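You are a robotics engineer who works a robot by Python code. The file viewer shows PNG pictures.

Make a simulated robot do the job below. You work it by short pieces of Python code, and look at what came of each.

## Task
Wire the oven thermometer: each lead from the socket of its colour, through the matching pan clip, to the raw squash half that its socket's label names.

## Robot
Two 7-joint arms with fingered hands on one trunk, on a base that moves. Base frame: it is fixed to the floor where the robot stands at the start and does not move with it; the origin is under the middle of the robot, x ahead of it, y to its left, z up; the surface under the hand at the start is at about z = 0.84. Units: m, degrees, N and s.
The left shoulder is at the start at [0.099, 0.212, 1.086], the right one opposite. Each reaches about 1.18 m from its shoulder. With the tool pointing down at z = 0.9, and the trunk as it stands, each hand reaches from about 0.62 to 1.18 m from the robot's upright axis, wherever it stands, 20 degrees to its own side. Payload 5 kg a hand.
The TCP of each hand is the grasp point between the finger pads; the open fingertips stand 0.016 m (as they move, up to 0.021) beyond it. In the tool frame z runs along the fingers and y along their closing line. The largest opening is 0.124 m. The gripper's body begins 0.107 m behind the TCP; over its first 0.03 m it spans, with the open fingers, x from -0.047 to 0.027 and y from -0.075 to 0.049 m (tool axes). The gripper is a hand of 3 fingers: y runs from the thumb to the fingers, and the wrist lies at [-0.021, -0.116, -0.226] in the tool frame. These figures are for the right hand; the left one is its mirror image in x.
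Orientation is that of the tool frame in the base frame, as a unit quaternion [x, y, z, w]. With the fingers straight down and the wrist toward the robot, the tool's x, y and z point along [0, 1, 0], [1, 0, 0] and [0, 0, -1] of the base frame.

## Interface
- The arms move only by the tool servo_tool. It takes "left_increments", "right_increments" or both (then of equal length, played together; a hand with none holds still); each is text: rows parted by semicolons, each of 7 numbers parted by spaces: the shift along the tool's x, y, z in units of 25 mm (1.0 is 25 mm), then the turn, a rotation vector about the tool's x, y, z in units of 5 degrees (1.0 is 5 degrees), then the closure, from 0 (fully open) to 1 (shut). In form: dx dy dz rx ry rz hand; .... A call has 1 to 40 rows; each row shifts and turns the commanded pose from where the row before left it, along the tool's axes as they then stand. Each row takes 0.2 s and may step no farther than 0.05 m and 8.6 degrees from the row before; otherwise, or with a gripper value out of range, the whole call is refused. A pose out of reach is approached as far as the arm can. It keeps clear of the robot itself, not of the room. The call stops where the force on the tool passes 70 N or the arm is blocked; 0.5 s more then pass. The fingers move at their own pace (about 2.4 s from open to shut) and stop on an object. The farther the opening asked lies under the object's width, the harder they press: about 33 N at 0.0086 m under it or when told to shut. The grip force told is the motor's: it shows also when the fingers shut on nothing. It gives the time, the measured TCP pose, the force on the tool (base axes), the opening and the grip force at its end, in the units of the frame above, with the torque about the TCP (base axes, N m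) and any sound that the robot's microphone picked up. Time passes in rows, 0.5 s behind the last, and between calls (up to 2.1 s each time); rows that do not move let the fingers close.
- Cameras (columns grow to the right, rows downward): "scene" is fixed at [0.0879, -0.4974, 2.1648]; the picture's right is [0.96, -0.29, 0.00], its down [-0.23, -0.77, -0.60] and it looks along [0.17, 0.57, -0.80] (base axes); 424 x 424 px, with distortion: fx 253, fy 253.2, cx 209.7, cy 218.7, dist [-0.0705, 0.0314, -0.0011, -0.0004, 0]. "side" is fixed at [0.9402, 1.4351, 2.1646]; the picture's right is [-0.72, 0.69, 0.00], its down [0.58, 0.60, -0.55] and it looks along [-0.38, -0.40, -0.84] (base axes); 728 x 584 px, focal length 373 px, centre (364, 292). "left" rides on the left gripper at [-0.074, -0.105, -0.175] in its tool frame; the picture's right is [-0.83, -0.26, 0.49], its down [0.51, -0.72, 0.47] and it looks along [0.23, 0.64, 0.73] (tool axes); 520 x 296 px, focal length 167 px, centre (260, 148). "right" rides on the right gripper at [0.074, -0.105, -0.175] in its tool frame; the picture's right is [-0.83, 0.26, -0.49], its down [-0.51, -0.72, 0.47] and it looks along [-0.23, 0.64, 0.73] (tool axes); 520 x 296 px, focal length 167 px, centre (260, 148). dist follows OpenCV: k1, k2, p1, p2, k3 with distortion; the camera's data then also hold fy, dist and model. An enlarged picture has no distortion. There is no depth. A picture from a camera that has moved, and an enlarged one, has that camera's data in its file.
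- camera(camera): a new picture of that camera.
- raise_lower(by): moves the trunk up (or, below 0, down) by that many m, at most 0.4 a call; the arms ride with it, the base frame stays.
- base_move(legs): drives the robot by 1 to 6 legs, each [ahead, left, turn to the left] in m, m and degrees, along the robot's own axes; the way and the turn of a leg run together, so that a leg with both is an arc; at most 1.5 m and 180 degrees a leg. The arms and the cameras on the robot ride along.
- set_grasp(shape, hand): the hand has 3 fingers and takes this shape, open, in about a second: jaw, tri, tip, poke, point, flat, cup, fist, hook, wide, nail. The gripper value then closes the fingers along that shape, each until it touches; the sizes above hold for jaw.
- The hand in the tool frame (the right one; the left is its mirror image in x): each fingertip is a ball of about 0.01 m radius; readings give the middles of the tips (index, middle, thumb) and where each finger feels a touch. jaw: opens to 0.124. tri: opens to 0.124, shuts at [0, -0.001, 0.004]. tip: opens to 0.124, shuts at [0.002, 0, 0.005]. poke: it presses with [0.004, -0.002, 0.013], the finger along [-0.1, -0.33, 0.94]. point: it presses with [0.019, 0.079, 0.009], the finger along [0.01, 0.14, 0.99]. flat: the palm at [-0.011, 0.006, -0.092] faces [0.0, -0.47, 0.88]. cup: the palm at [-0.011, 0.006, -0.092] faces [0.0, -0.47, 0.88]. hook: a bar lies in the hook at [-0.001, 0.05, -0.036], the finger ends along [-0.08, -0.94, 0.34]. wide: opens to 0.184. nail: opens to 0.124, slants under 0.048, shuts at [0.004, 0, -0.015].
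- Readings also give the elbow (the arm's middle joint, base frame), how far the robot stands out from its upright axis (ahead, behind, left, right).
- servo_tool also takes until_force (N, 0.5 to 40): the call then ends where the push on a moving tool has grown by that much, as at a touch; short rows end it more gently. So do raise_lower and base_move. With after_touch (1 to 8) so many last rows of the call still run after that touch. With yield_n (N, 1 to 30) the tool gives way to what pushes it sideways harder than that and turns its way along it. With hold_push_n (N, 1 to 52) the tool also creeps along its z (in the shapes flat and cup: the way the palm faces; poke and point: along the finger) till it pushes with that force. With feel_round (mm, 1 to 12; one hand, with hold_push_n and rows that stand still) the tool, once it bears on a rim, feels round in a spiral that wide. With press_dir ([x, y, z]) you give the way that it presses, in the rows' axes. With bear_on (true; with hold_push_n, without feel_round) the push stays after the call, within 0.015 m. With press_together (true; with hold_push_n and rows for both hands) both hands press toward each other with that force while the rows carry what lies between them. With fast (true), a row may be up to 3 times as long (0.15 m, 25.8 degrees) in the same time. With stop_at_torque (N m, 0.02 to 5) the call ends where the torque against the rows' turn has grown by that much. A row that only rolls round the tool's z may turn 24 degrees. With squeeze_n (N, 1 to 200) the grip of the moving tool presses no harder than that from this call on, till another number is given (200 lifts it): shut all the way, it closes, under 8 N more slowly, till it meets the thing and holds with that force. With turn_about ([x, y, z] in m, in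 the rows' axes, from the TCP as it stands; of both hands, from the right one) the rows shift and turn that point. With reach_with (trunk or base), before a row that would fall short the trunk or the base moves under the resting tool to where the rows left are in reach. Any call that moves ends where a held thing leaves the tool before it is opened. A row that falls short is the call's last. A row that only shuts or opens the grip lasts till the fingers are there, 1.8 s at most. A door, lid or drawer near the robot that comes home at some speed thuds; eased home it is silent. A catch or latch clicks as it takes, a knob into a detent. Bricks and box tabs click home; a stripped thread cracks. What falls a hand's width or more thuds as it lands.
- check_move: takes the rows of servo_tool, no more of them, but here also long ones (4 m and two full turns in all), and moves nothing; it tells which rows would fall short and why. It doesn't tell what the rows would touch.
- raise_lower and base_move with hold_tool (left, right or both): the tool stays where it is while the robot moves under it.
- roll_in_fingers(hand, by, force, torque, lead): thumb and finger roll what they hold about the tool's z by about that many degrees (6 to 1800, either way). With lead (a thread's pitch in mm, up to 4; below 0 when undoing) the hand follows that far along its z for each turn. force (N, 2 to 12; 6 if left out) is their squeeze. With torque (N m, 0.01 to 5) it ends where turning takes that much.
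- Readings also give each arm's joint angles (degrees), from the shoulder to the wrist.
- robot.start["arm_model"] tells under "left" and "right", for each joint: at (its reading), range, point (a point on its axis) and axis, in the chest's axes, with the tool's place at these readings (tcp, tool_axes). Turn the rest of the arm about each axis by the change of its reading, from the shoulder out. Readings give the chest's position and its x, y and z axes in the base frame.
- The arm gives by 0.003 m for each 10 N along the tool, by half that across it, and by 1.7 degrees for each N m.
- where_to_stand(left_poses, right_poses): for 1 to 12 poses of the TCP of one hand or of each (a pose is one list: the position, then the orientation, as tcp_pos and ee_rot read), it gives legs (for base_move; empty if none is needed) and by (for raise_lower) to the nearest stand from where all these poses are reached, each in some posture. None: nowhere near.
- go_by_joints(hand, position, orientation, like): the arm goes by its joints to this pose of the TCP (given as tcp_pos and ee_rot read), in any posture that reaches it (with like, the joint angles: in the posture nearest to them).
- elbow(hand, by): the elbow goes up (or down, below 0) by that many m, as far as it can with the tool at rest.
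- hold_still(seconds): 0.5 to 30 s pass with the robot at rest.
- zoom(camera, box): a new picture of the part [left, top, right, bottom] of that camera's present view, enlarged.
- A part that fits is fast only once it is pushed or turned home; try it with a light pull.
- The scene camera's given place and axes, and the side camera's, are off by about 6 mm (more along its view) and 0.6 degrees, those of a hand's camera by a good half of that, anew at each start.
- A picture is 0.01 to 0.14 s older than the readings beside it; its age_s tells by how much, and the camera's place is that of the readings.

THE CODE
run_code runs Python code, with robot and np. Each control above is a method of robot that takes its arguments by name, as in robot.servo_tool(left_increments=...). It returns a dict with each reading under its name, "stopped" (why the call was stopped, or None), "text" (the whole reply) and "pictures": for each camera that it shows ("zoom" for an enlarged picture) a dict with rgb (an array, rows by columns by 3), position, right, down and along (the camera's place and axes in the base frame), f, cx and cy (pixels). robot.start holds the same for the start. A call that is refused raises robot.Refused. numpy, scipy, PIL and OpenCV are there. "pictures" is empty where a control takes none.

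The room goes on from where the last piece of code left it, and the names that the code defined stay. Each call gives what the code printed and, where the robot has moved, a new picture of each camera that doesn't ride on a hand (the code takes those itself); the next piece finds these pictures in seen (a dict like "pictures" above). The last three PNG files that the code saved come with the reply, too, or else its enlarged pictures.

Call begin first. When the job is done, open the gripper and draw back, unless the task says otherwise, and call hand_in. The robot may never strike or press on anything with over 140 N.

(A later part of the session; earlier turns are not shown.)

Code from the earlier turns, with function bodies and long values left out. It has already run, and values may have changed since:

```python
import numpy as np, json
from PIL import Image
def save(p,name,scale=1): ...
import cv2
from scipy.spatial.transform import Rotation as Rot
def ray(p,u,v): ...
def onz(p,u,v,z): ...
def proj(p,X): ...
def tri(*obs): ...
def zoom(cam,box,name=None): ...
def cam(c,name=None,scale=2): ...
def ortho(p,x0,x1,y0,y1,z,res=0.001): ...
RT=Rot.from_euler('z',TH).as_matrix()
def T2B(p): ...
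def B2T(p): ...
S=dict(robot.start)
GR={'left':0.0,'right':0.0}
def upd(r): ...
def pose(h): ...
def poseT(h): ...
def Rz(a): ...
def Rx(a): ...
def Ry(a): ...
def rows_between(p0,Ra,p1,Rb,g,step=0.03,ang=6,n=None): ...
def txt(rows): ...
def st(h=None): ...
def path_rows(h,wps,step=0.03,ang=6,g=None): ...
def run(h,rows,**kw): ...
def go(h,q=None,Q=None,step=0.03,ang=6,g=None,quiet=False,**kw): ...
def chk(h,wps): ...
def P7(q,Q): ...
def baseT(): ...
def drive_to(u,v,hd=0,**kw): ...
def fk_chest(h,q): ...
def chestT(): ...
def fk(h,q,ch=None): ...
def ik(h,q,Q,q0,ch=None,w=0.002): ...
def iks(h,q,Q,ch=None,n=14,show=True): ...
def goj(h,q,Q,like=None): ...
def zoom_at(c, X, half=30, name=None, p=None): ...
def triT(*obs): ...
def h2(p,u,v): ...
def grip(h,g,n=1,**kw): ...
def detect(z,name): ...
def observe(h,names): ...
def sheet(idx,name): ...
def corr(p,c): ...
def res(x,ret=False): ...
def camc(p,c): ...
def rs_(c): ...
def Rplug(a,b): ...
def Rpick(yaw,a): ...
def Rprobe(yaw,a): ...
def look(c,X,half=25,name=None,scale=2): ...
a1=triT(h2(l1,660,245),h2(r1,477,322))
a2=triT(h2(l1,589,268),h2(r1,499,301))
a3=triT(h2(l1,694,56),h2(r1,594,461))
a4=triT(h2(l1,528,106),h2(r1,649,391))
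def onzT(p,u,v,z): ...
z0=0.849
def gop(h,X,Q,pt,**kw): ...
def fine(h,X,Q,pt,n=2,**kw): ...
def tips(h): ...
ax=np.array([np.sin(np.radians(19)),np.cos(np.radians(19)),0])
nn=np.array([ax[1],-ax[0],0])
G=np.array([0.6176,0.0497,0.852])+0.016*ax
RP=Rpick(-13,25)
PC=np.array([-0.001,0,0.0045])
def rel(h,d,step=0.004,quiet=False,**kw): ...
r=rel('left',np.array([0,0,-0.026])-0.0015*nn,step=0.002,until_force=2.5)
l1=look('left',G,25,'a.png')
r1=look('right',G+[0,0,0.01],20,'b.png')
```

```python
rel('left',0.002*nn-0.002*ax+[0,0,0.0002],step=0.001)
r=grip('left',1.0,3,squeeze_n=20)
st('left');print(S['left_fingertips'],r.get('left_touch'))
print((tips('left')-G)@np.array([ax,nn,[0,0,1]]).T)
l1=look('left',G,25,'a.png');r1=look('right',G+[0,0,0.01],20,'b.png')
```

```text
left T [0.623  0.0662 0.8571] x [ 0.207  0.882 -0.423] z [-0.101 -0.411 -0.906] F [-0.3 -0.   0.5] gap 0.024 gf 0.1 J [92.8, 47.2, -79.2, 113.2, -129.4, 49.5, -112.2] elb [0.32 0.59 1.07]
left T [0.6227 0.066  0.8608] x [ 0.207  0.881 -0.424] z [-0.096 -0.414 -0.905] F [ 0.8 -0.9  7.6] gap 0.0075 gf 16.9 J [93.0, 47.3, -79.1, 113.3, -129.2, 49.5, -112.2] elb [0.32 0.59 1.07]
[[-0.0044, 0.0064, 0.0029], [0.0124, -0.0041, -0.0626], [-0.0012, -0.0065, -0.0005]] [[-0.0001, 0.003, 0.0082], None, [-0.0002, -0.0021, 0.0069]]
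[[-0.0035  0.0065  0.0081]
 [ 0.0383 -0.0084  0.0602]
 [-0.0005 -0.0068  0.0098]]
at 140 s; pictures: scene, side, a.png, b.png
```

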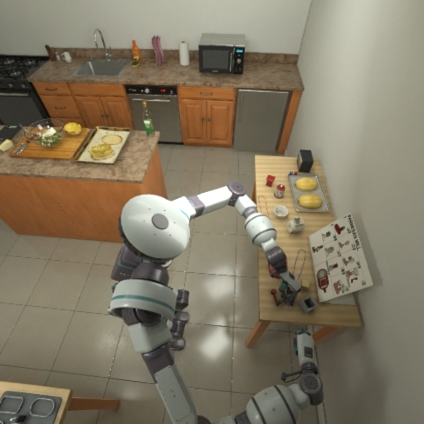

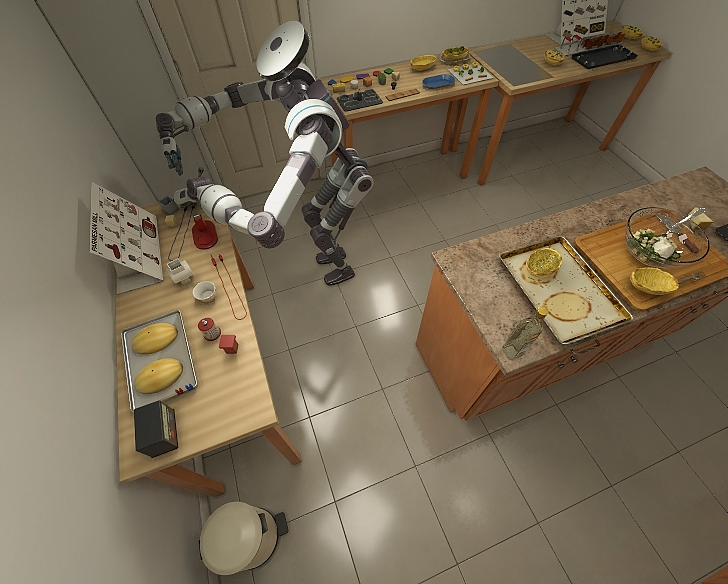

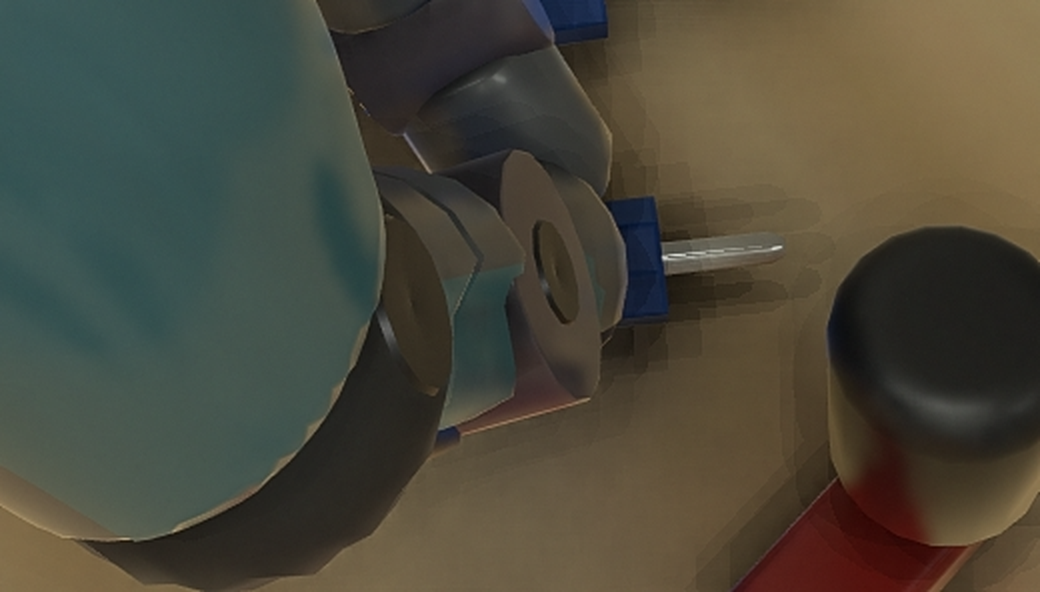

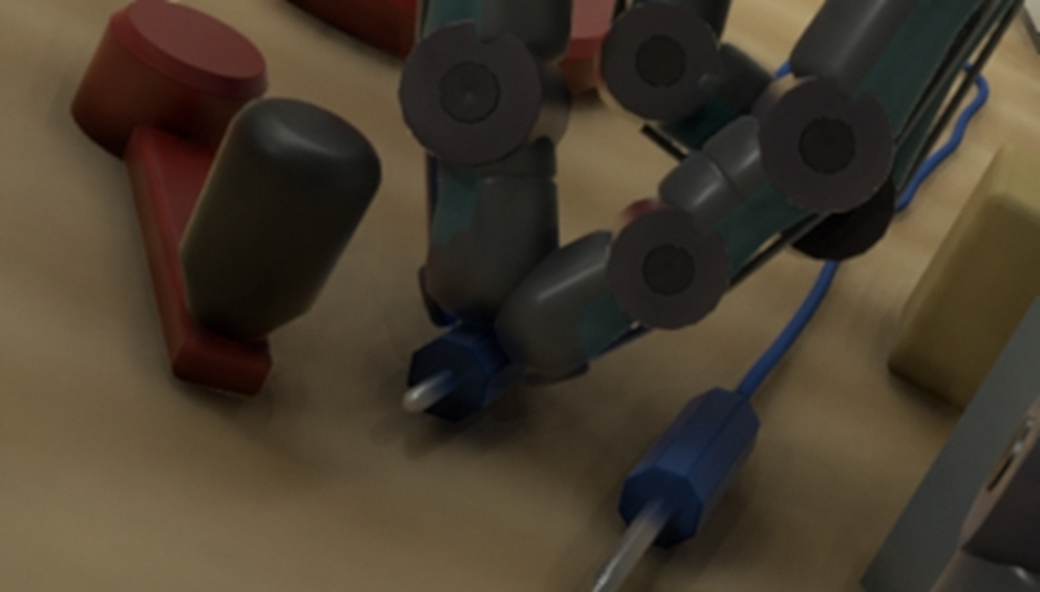

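```python
grip('left',0.84,2)
rel('left',[0,0,0.04],step=0.008)
upd(robot.set_grasp(shape='nail',hand='left'));GR['left']=0
grip('left',0.82,3)
print(S['left_fingertips'],S['left_finger_gap'])
l1=look('left',G,25,'a.png');r1=look('right',G+[0,0,0.03],25,'b.png')
```

```text
left T [0.6214 0.0664 0.8977] x [ 0.205  0.883 -0.423] z [-0.098 -0.411 -0.906] F [-0.   0.1  0.3] gap 0.0172 gf 0.0 J [95.3, 47.7, -77.7, 114.9, -126.3, 52.3, -112.4] elb [0.32 0.59 1.09]
[[-0.0058, 0.0213, -0.014], [0.0126, -0.0037, -0.0567], [-0.0028, -0.0212, -0.0163]] 0.0222
at 148 s; pictures: scene, side, a.png, b.png
```

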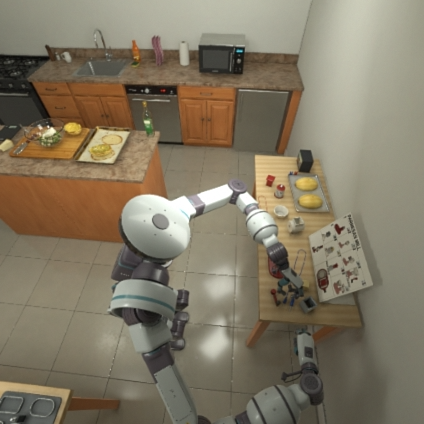

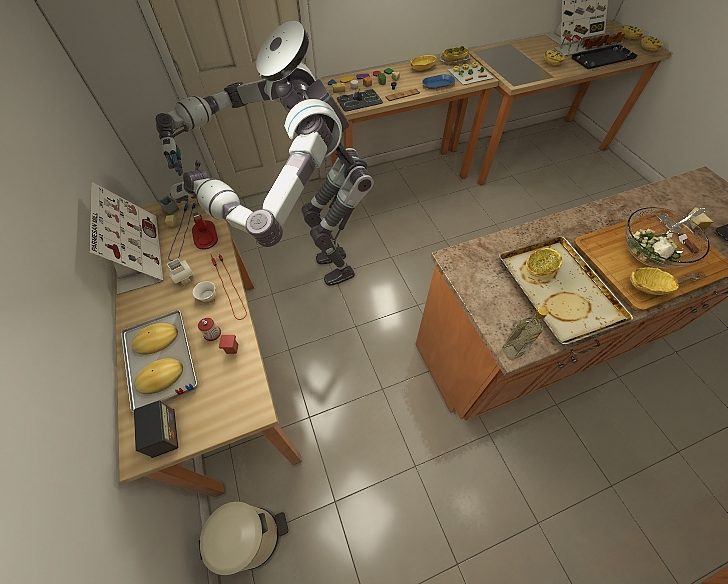

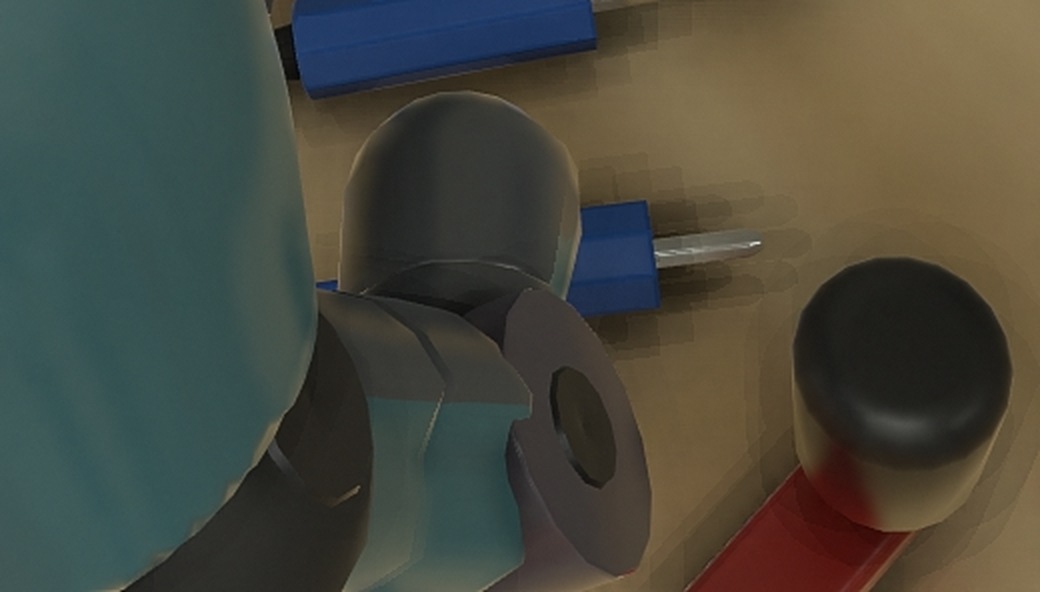

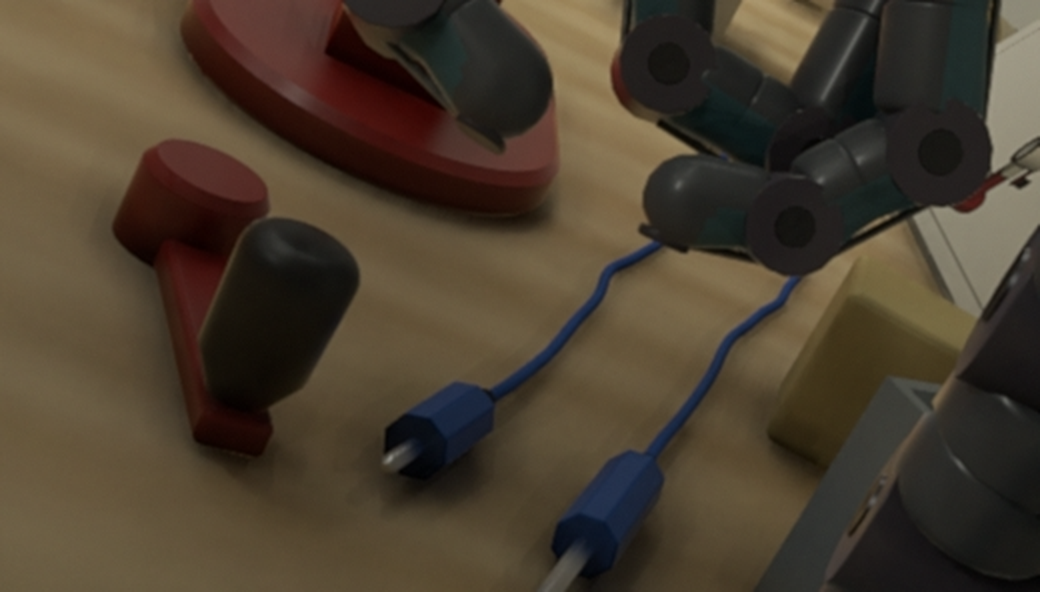

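```python
RP0=Rpick(-13,0)
gop('left',G+[0,0,0.10],RP0,PC,step=0.015)
ims=[]
for sh in ['jaw','tri','tip']:
    upd(robot.set_grasp(shape=sh,hand='left'));GR['left']=0
    grip('left',0.87,3);print(sh,S['left_fingertips'],S['left_finger_gap'])
    r1=look('right',G+[0,0,0.115],25);ims.append(np.asarray(r1['rgb']))
for im,n in zip(ims,'abc'): Image.fromarray(im.astype('uint8')).resize((1040,592),Image.LANCZOS).save(n+'.png')
```

```text
left T [0.622  0.0665 0.9545] x [ 0.222  0.975 -0.003] z [ 0.    -0.003 -1.   ] F [-0.2  0.4 -0.1] gap 0.022 gf 0.0 J [107.6, 39.4, -82.0, 117.5, -130.9, 78.9, -113.2] elb [0.39 0.54 1.15]
jaw [[-0.0078, 0.0181, 0.0053], [0.016, 0.0179, 0.0053], [0.0001, -0.0189, 0.0027]] 0.0172
tri [[-0.0125, 0.0169, 0.0048], [0.0117, 0.0163, 0.0051], [-0.0004, -0.0189, 0.0044]] 0.0156
tip [[-0.0028, 0.018, 0.0056], [0.0128, -0.004, -0.0559], [0.0002, -0.0186, 0.0032]] 0.0164
at 161 s; pictures: scene, side, a.png, b.png, c.png
```

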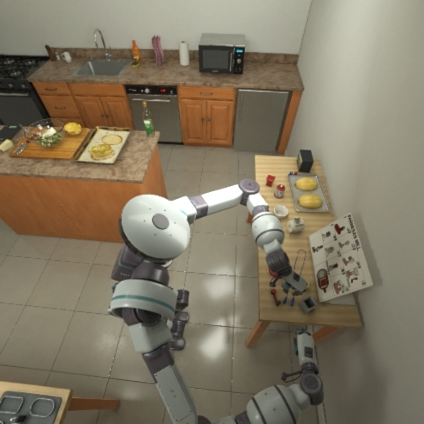

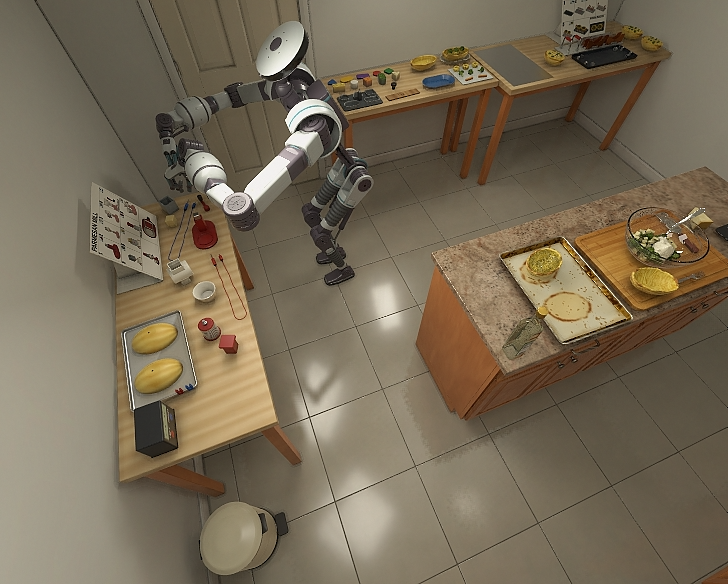

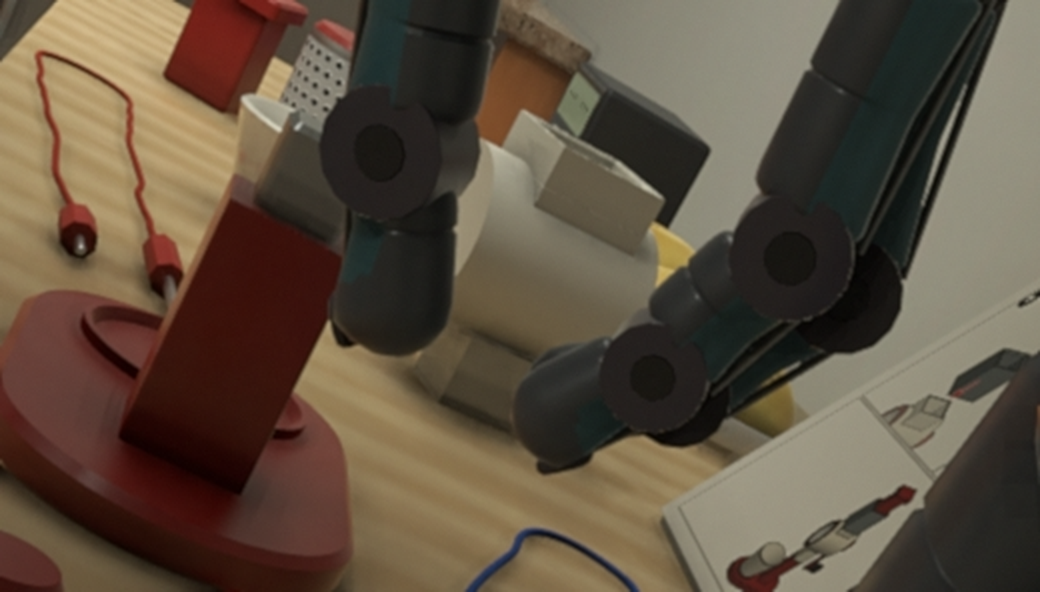

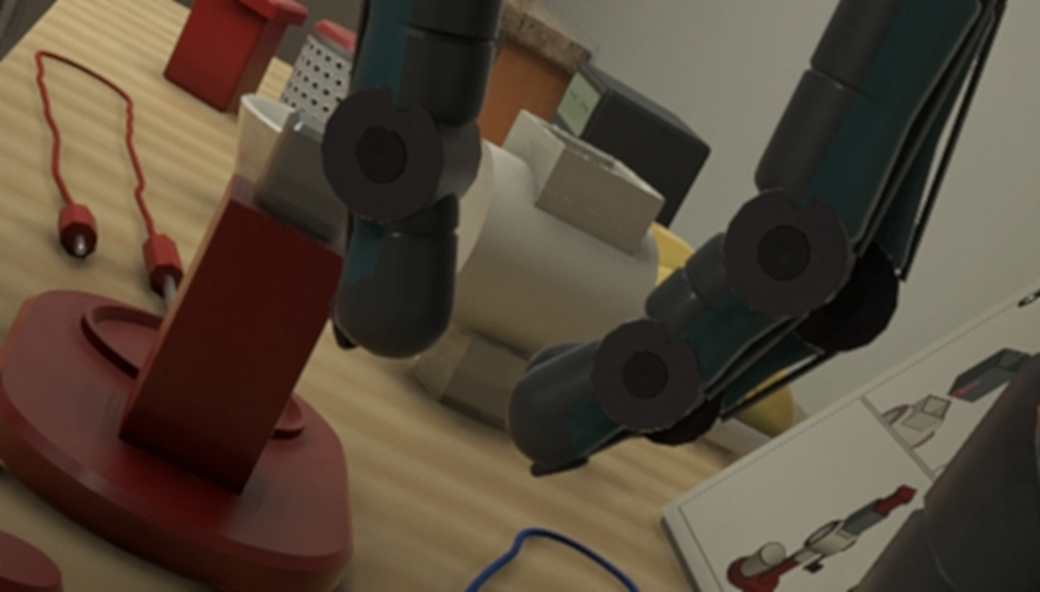

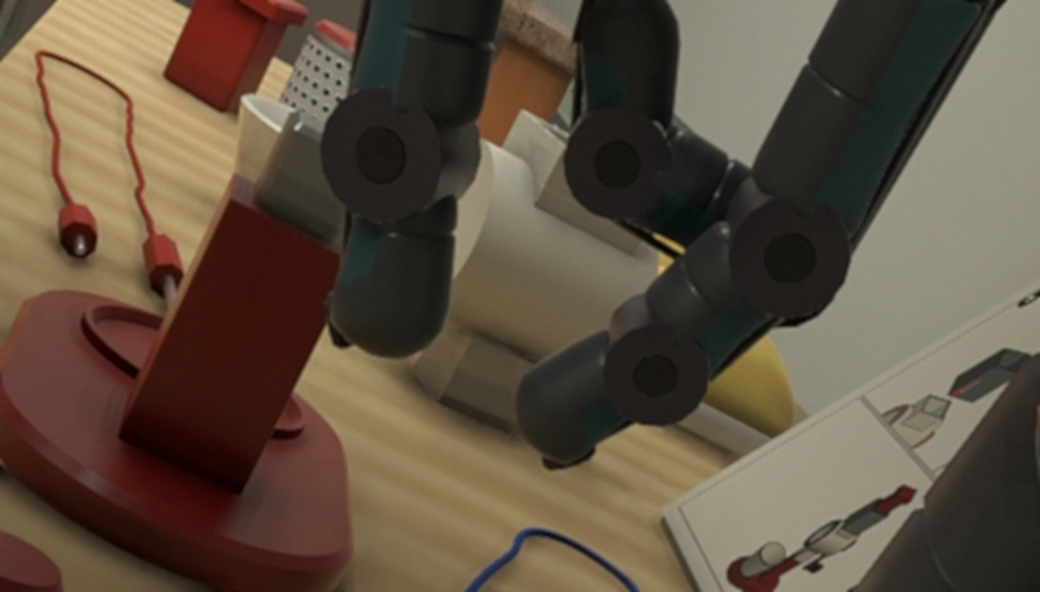

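```python
grip('left',0.82,2)
gop('left',G+[0,0,0.045]+0.02*ax,RP0,PC,step=0.015)
l1=look('left',G,25,'a.png');r1=look('right',G,20,'b.png')
```

```text
left T [0.6301 0.0848 0.9023] x [ 0.222  0.975 -0.002] z [-0.001 -0.002 -1.   ] F [-0.5 -0.1 -1.2] gap 0.0234 gf 0.1 J [104.6, 40.9, -84.9, 116.1, -135.0, 74.4, -113.4] elb [0.37 0.55 1.13]
at 163 s; pictures: scene, side, a.png, b.png
```

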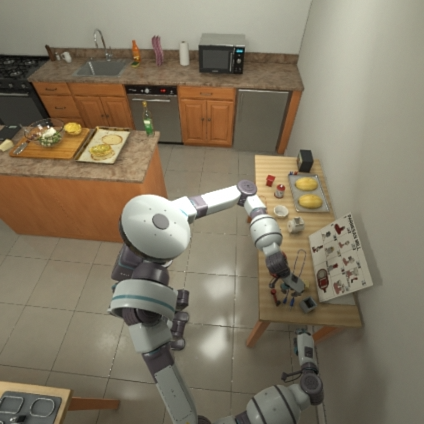

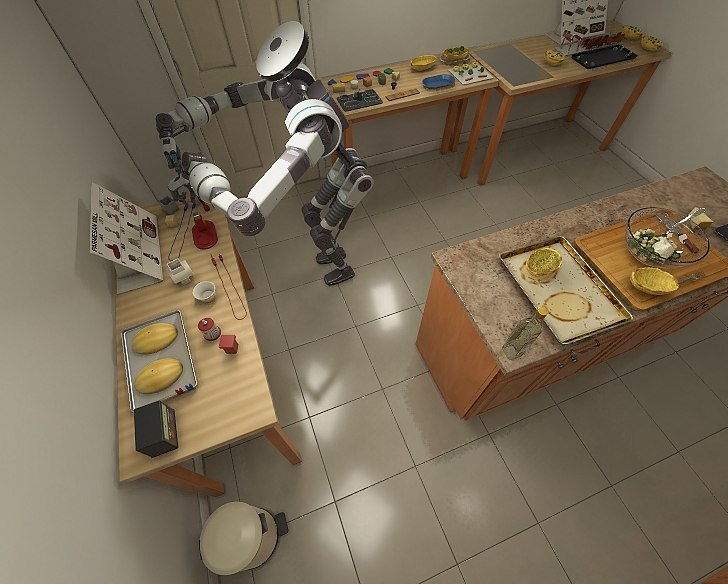

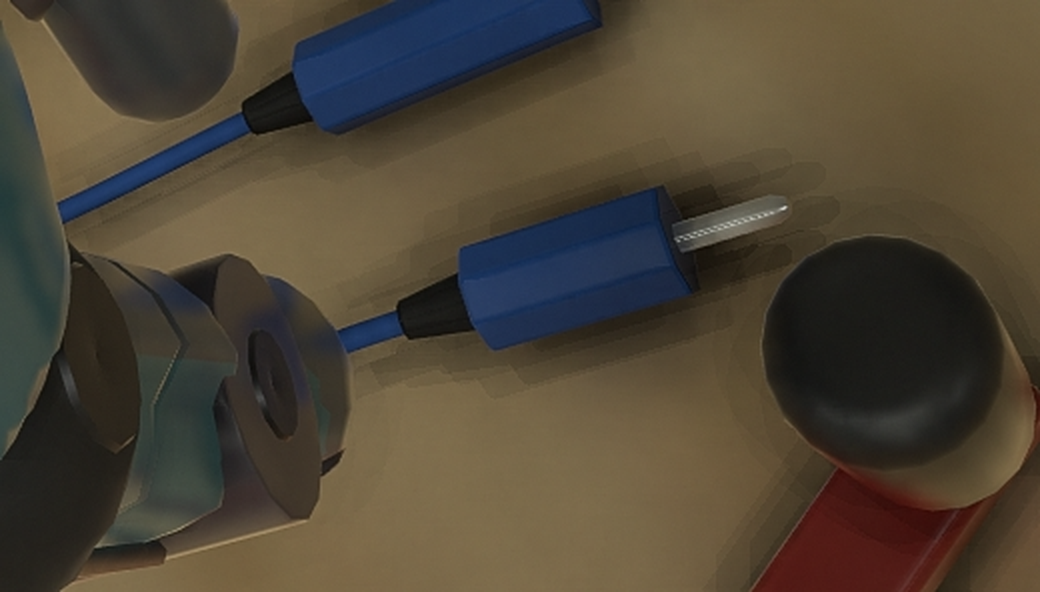

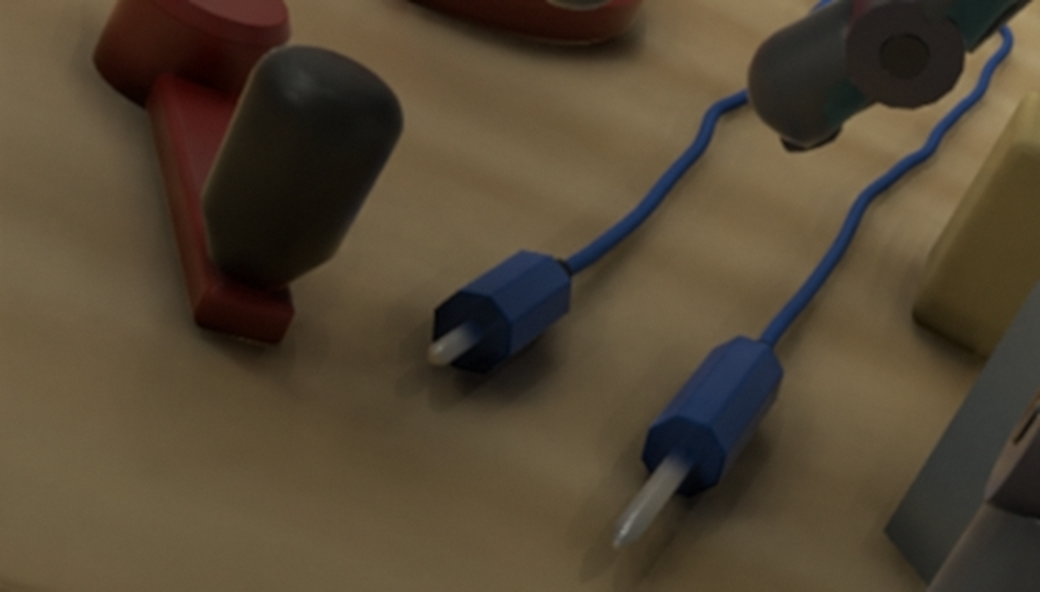

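```python
t=triT(h2(l1,791,205),h2(r1,435,357));f=triT(h2(l1,678,239),h2(r1,472,332));b=triT(h2(l1,401,321),h2(r1,570,266));print(t,f,b)
print(triT(h2(l1,246,118),h2(r1,766,343)))
ax=b[0]-t[0];ax[2]=0;ax/=np.linalg.norm(ax);nn=np.array([ax[1],-ax[0],0]);ang=np.degrees(np.arctan2(ax[0],ax[1]));print(ang)
G=f[0]+0.015*ax;G[2]=0.851
RP0=Rpick(-ang+6,0)@Rx(-2)
print(RP0)
gop('left',G+[0,0,0.03],RP0,PC,step=0.01)
fine('left',G+[0,0,0.015]-0.001*nn,RP0,PC,step=0.005)
r=rel('left',[0,0,-0.02],step=0.002,until_force=2.5)
print(r.get('left_touch'),(tips('left')-G)@np.array([ax,nn,[0,0,1]]).T)
l1=look('left',G,25,'a.png');r1=look('right',G,20,'b.png')
```

```text
(array([0.608 , 0.0351, 0.8498]), [0.0001, 0.0001]) (array([0.6136, 0.0479, 0.8497]), [0.0001, 0.0001]) (array([0.6285, 0.0812, 0.8515]), [0.0008, 0.0008])
(array([0.6664, 0.0832, 0.8521]), [0.0004, 0.0004])
24.011656807055758
[[ 0.3092  0.9504  0.0332]
 [ 0.951  -0.309  -0.0108]
 [ 0.      0.0349 -0.9994]]
left T [0.6207 0.061  0.8875] x [0.312 0.95  0.004] z [ 0.028 -0.005 -1.   ] F [-0.  -0.2 -0.7] gap 0.0234 gf 0.1 J [103.3, 39.9, -86.0, 116.7, -137.6, 71.2, -115.6] elb [0.38 0.54 1.12]
err mm [-2.4  1.4  1.2] deg [-0.1 -0.2 -0.2]
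STOPPED stopped in row 9 (left hand): the force on the tool changed by as much as was asked; the commanded pose now lies on the row's line, as far along as the tool got
left T [0.6183 0.0623 0.8568] x [ 0.312  0.95  -0.001] z [ 0.037 -0.013 -0.999] F [ 0.6 -0.5  0.6] gap 0.0234 gf 0.0 J [100.8, 40.1, -87.0, 116.2, -141.2, 69.2, -114.6] elb [0.37 0.54 1.1 ]
[None, None, [-0.0047, -0.0255, 0.0162]] [[-0.0001  0.0187  0.0011]
 [ 0.0123 -0.009   0.0615]
 [-0.0022 -0.0235  0.0016]]
at 168 s; pictures: scene, side, a.png, b.png
```

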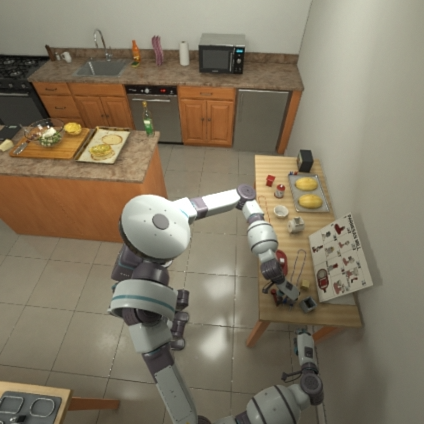

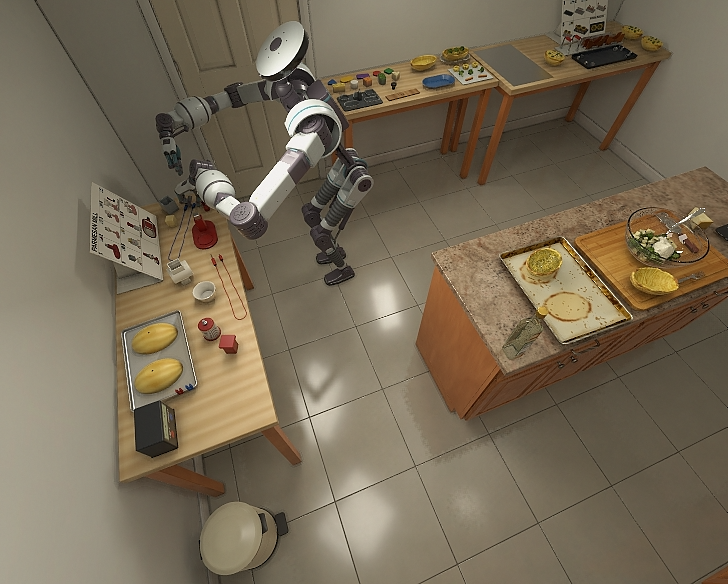

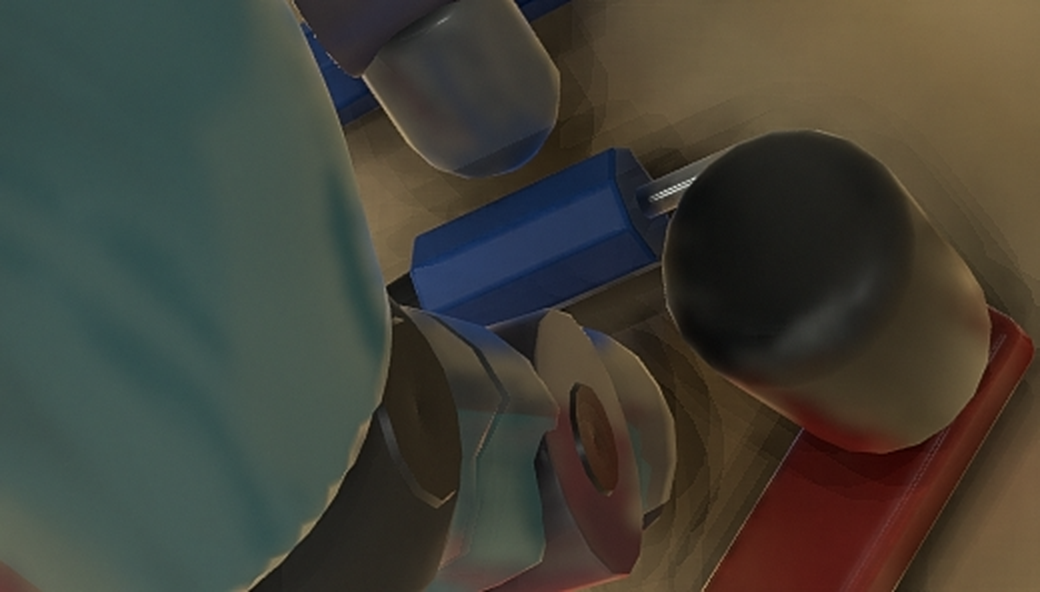

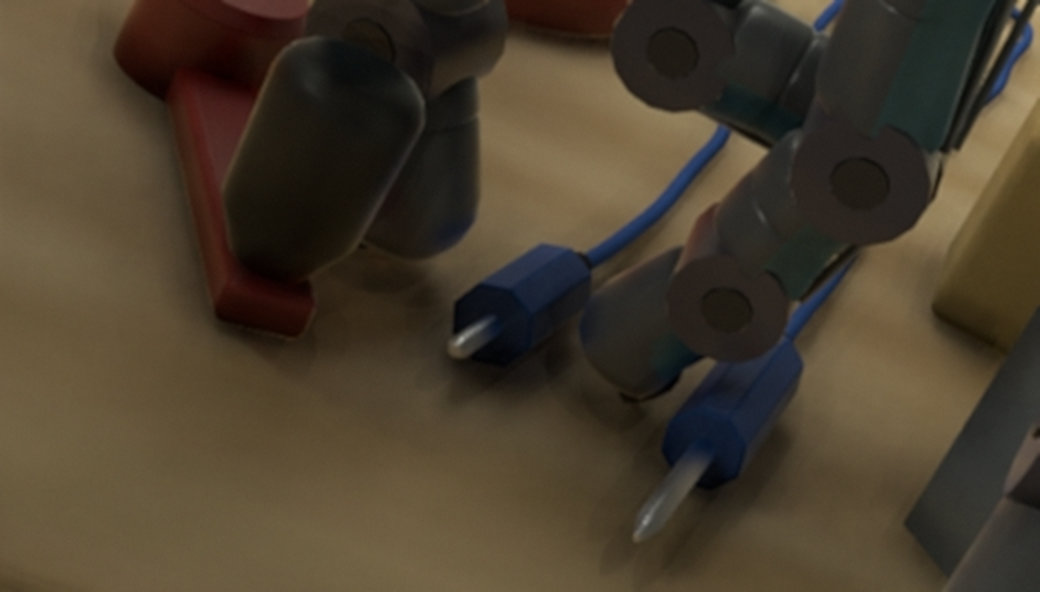

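```python
rel('left',0.002*nn+0.001*ax,step=0.001)
r=run('left',[[0,0,0,0,0,0,GR['left']]]*3+[[0,0,0,0,0,0,1.0]]*4,squeeze_n=6,hold_push_n=3)
st('left');print(S['left_fingertips'],r.get('left_touch'))
print((tips('left')-G)@np.array([ax,nn,[0,0,1]]).T)
l1=look('left',G,25,'a.png');r1=look('right',G,20,'b.png')
```

```text
left T [0.6212 0.0639 0.8574] x [ 0.312  0.95  -0.002] z [ 0.034 -0.013 -0.999] F [0. 0. 1.] gap 0.0241 gf 0.0 J [100.8, 40.1, -87.0, 115.9, -141.0, 69.0, -114.9] elb [0.37 0.54 1.1 ]
left T [0.6199 0.0639 0.8563] x [0.312 0.95  0.001] z [ 0.039 -0.011 -0.999] F [-0.5  0.1  2.2] gap 0.01 gf 5.9 J [100.7, 40.1, -87.0, 116.0, -141.1, 69.0, -114.8] elb [0.37 0.54 1.1 ]
[[-0.0031, 0.0118, 0.0053], [0.0136, -0.0037, -0.0676], [-0.0001, -0.0163, 0.003]] [[-0.0023, 0.0053, 0.0073], None, [-0.0017, -0.0115, 0.0088]]
[[ 0.0004  0.0116  0.0005]
 [ 0.015  -0.0084  0.0727]
 [ 0.0005 -0.0168  0.0016]]
at 172 s; pictures: scene, side, a.png, b.png
```

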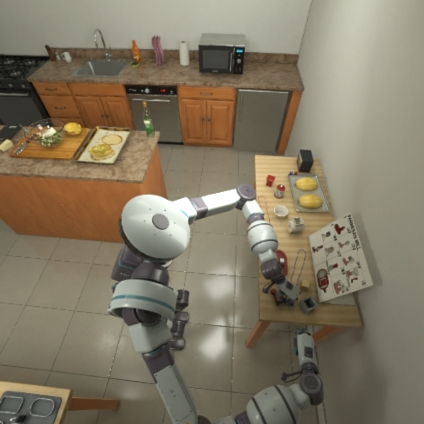

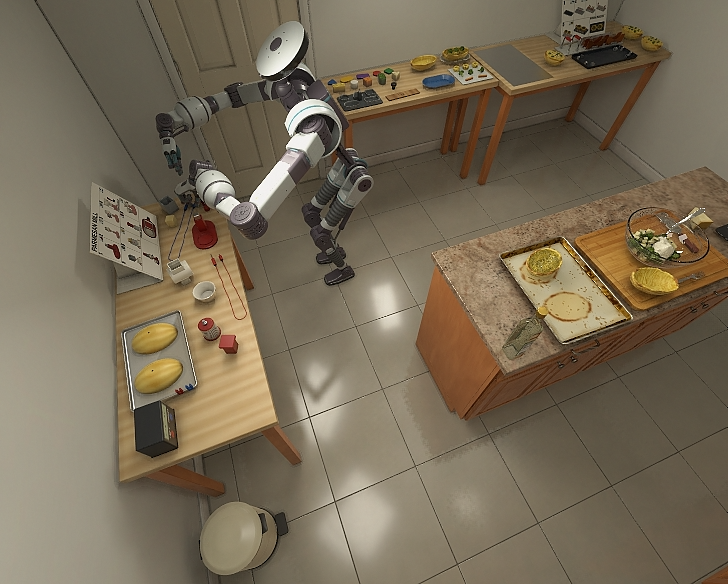

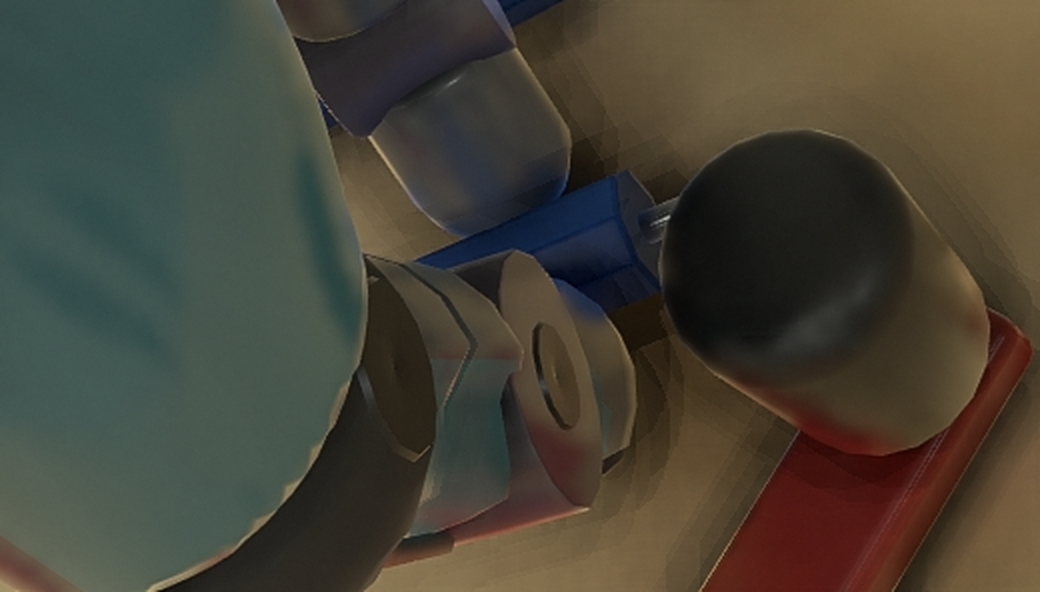

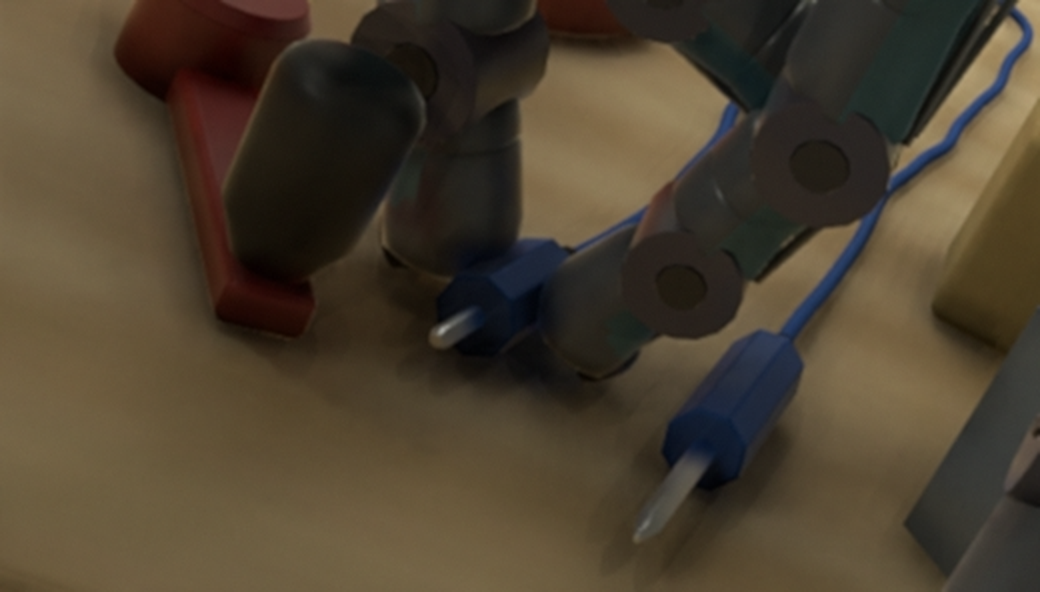

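```python
r=rel('left',[0,0,0.025],step=0.005)
print(S['left_fingertips'],r.get('left_touch'))
upd(robot.hold_still(seconds=2));print(S['left_finger_gap'],S['left_fingertips'],S.get('left_touch'))
l1=look('left',G+[0,0,0.02],25,'a.png');r1=look('right',G+[0,0,0.02],20,'b.png')
```

```text
STOPPED stopped in row 5 (left hand): the held thing left the tool; the commanded pose is now the measured one
left T [0.6202 0.0633 0.8698] x [0.312 0.95  0.001] z [ 0.039 -0.011 -0.999] F [ 0.7  0.1 -0.5] gap 0.0001 gf 0.1 J [101.6, 40.2, -86.4, 116.4, -139.9, 69.7, -115.2] elb [0.37 0.54 1.1 ]
[[-0.0035, 0.009, 0.0054], [0.0126, -0.0046, -0.0565], [0.0, -0.0108, 0.0032]] None
0.0001 [[-0.0037, 0.0082, 0.0059], [0.0129, -0.0041, -0.0583], [0.0005, -0.0097, 0.0033]] [[-0.0023, 0.0053, 0.0073], None, [-0.0017, -0.0115, 0.0088]]
at 175 s; pictures: scene, side, a.png, b.png
```

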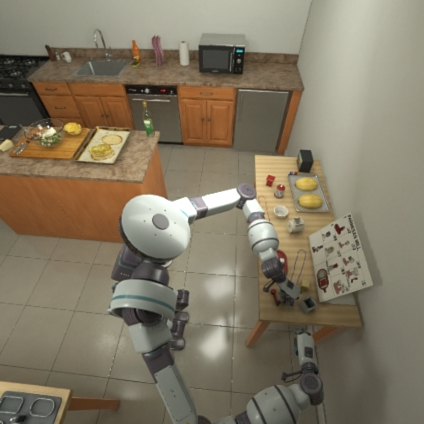

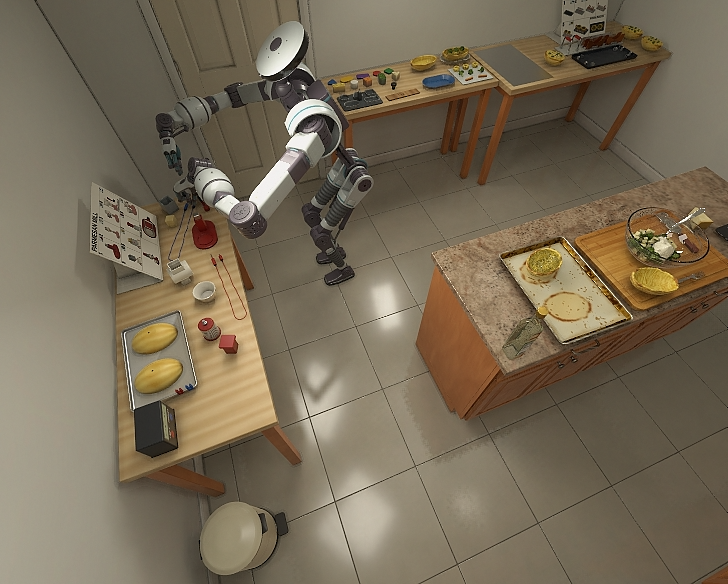

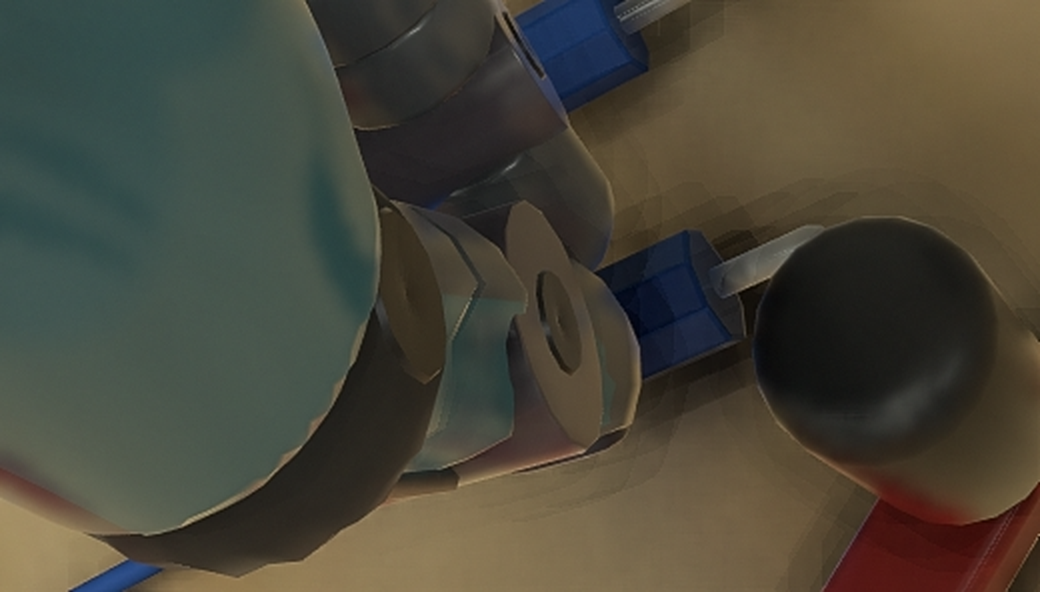

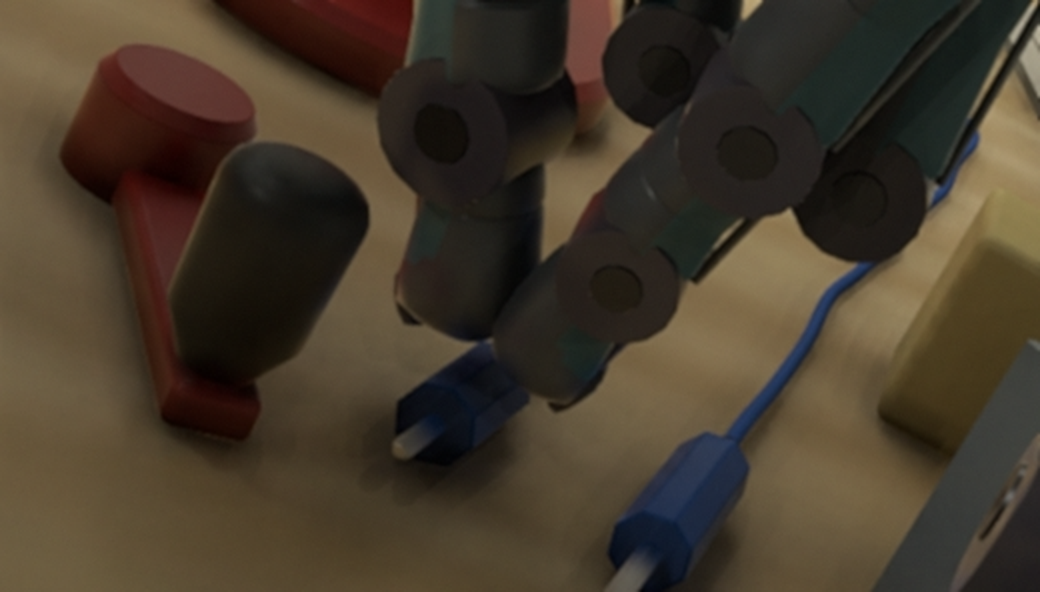

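```python
def upd(r):
    for h in('left','right'):
        if h+'_tcp_pos' in r: S[h+'_touch']=None
    for k,v in r.items():
        if k not in('pictures',): S[k]=v
    return r
def orthoT(p,u0,u1,v0,v1,z,res=0.0004,grid=0.02,name=None):
    us=np.arange(u1,u0,-res);vs=np.arange(v1,v0,-res)
    U,V=np.meshgrid(us,vs,indexing='ij')
    P=np.stack([U,V,np.full_like(U,z)],-1)@RT.T-np.array(p['position'])
    zz=P@np.array(p['along'])
    a=p['cx']+p['f']*(P@np.array(p['right']))/zz;b=p['cy']+p['f']*(P@np.array(p['down']))/zz
    a[zz<=0]=-10
    im=cv2.remap(np.asarray(p['rgb']).astype('uint8'),a.astype('f4'),b.astype('f4'),cv2.INTER_CUBIC)
    ov=im.copy()
    for x in np.arange(np.ceil(u0/grid)*grid,u1,grid):
        r=int(round((u1-x)/res));cv2.line(ov,(0,r),(im.shape[1],r),(0,255,255),1)
    for y in np.arange(np.ceil(v0/grid)*grid,v1,grid):
        c=int(round((v1-y)/res));cv2.line(ov,(c,0),(c,im.shape[0]),(0,255,255),1)
    im=cv2.addWeighted(im,0.75,ov,0.25,0)
    for x in np.arange(np.ceil(u0/grid)*grid,u1,grid): cv2.putText(im,'%.2f'%x,(2,int((u1-x)/res)-2),0,0.4,(0,255,255))
    for y in np.arange(np.ceil(v0/grid)*grid,v1,grid): cv2.putText(im,'%.2f'%y,(int((v1-y)/res)+2,12),0,0.4,(0,255,255))
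    if name: Image.fromarray(im).save(name)
    return im
rel('left',[0,0,0.06],step=0.015)
go('left',[0.74,0.19,1.02],Rpick(-10,0))
lt=look('left',[0.66,0.07,0.84],70);orthoT(lt,0.50,0.80,-0.03,0.25,0.846,name='a.png')
save(lt,'b.png',2)
rt=look('right',[0.64,0.07,0.86],45,'c.png')
```

```text
left T [0.6203 0.0638 0.9304] x [0.312 0.95  0.001] z [ 0.039 -0.011 -0.999] F [-0.3 -0.5 -1. ] gap 0.0001 gf 5.4 J [105.6, 40.5, -83.6, 118.1, -134.2, 73.2, -116.6] elb [0.38 0.55 1.14]
left T [0.7421 0.1882 1.019 ] x [ 0.173  0.985 -0.001] z [-0.003 -0.    -1.   ] F [-0.3  0.7 -0.4] gap 0.0001 gf 5.7 J [113.0, 45.1, -79.3, 101.9, -119.8, 72.1, -130.8] elb [0.36 0.57 1.19]
at 180 s; pictures: scene, side, a.png, b.png, c.png
```

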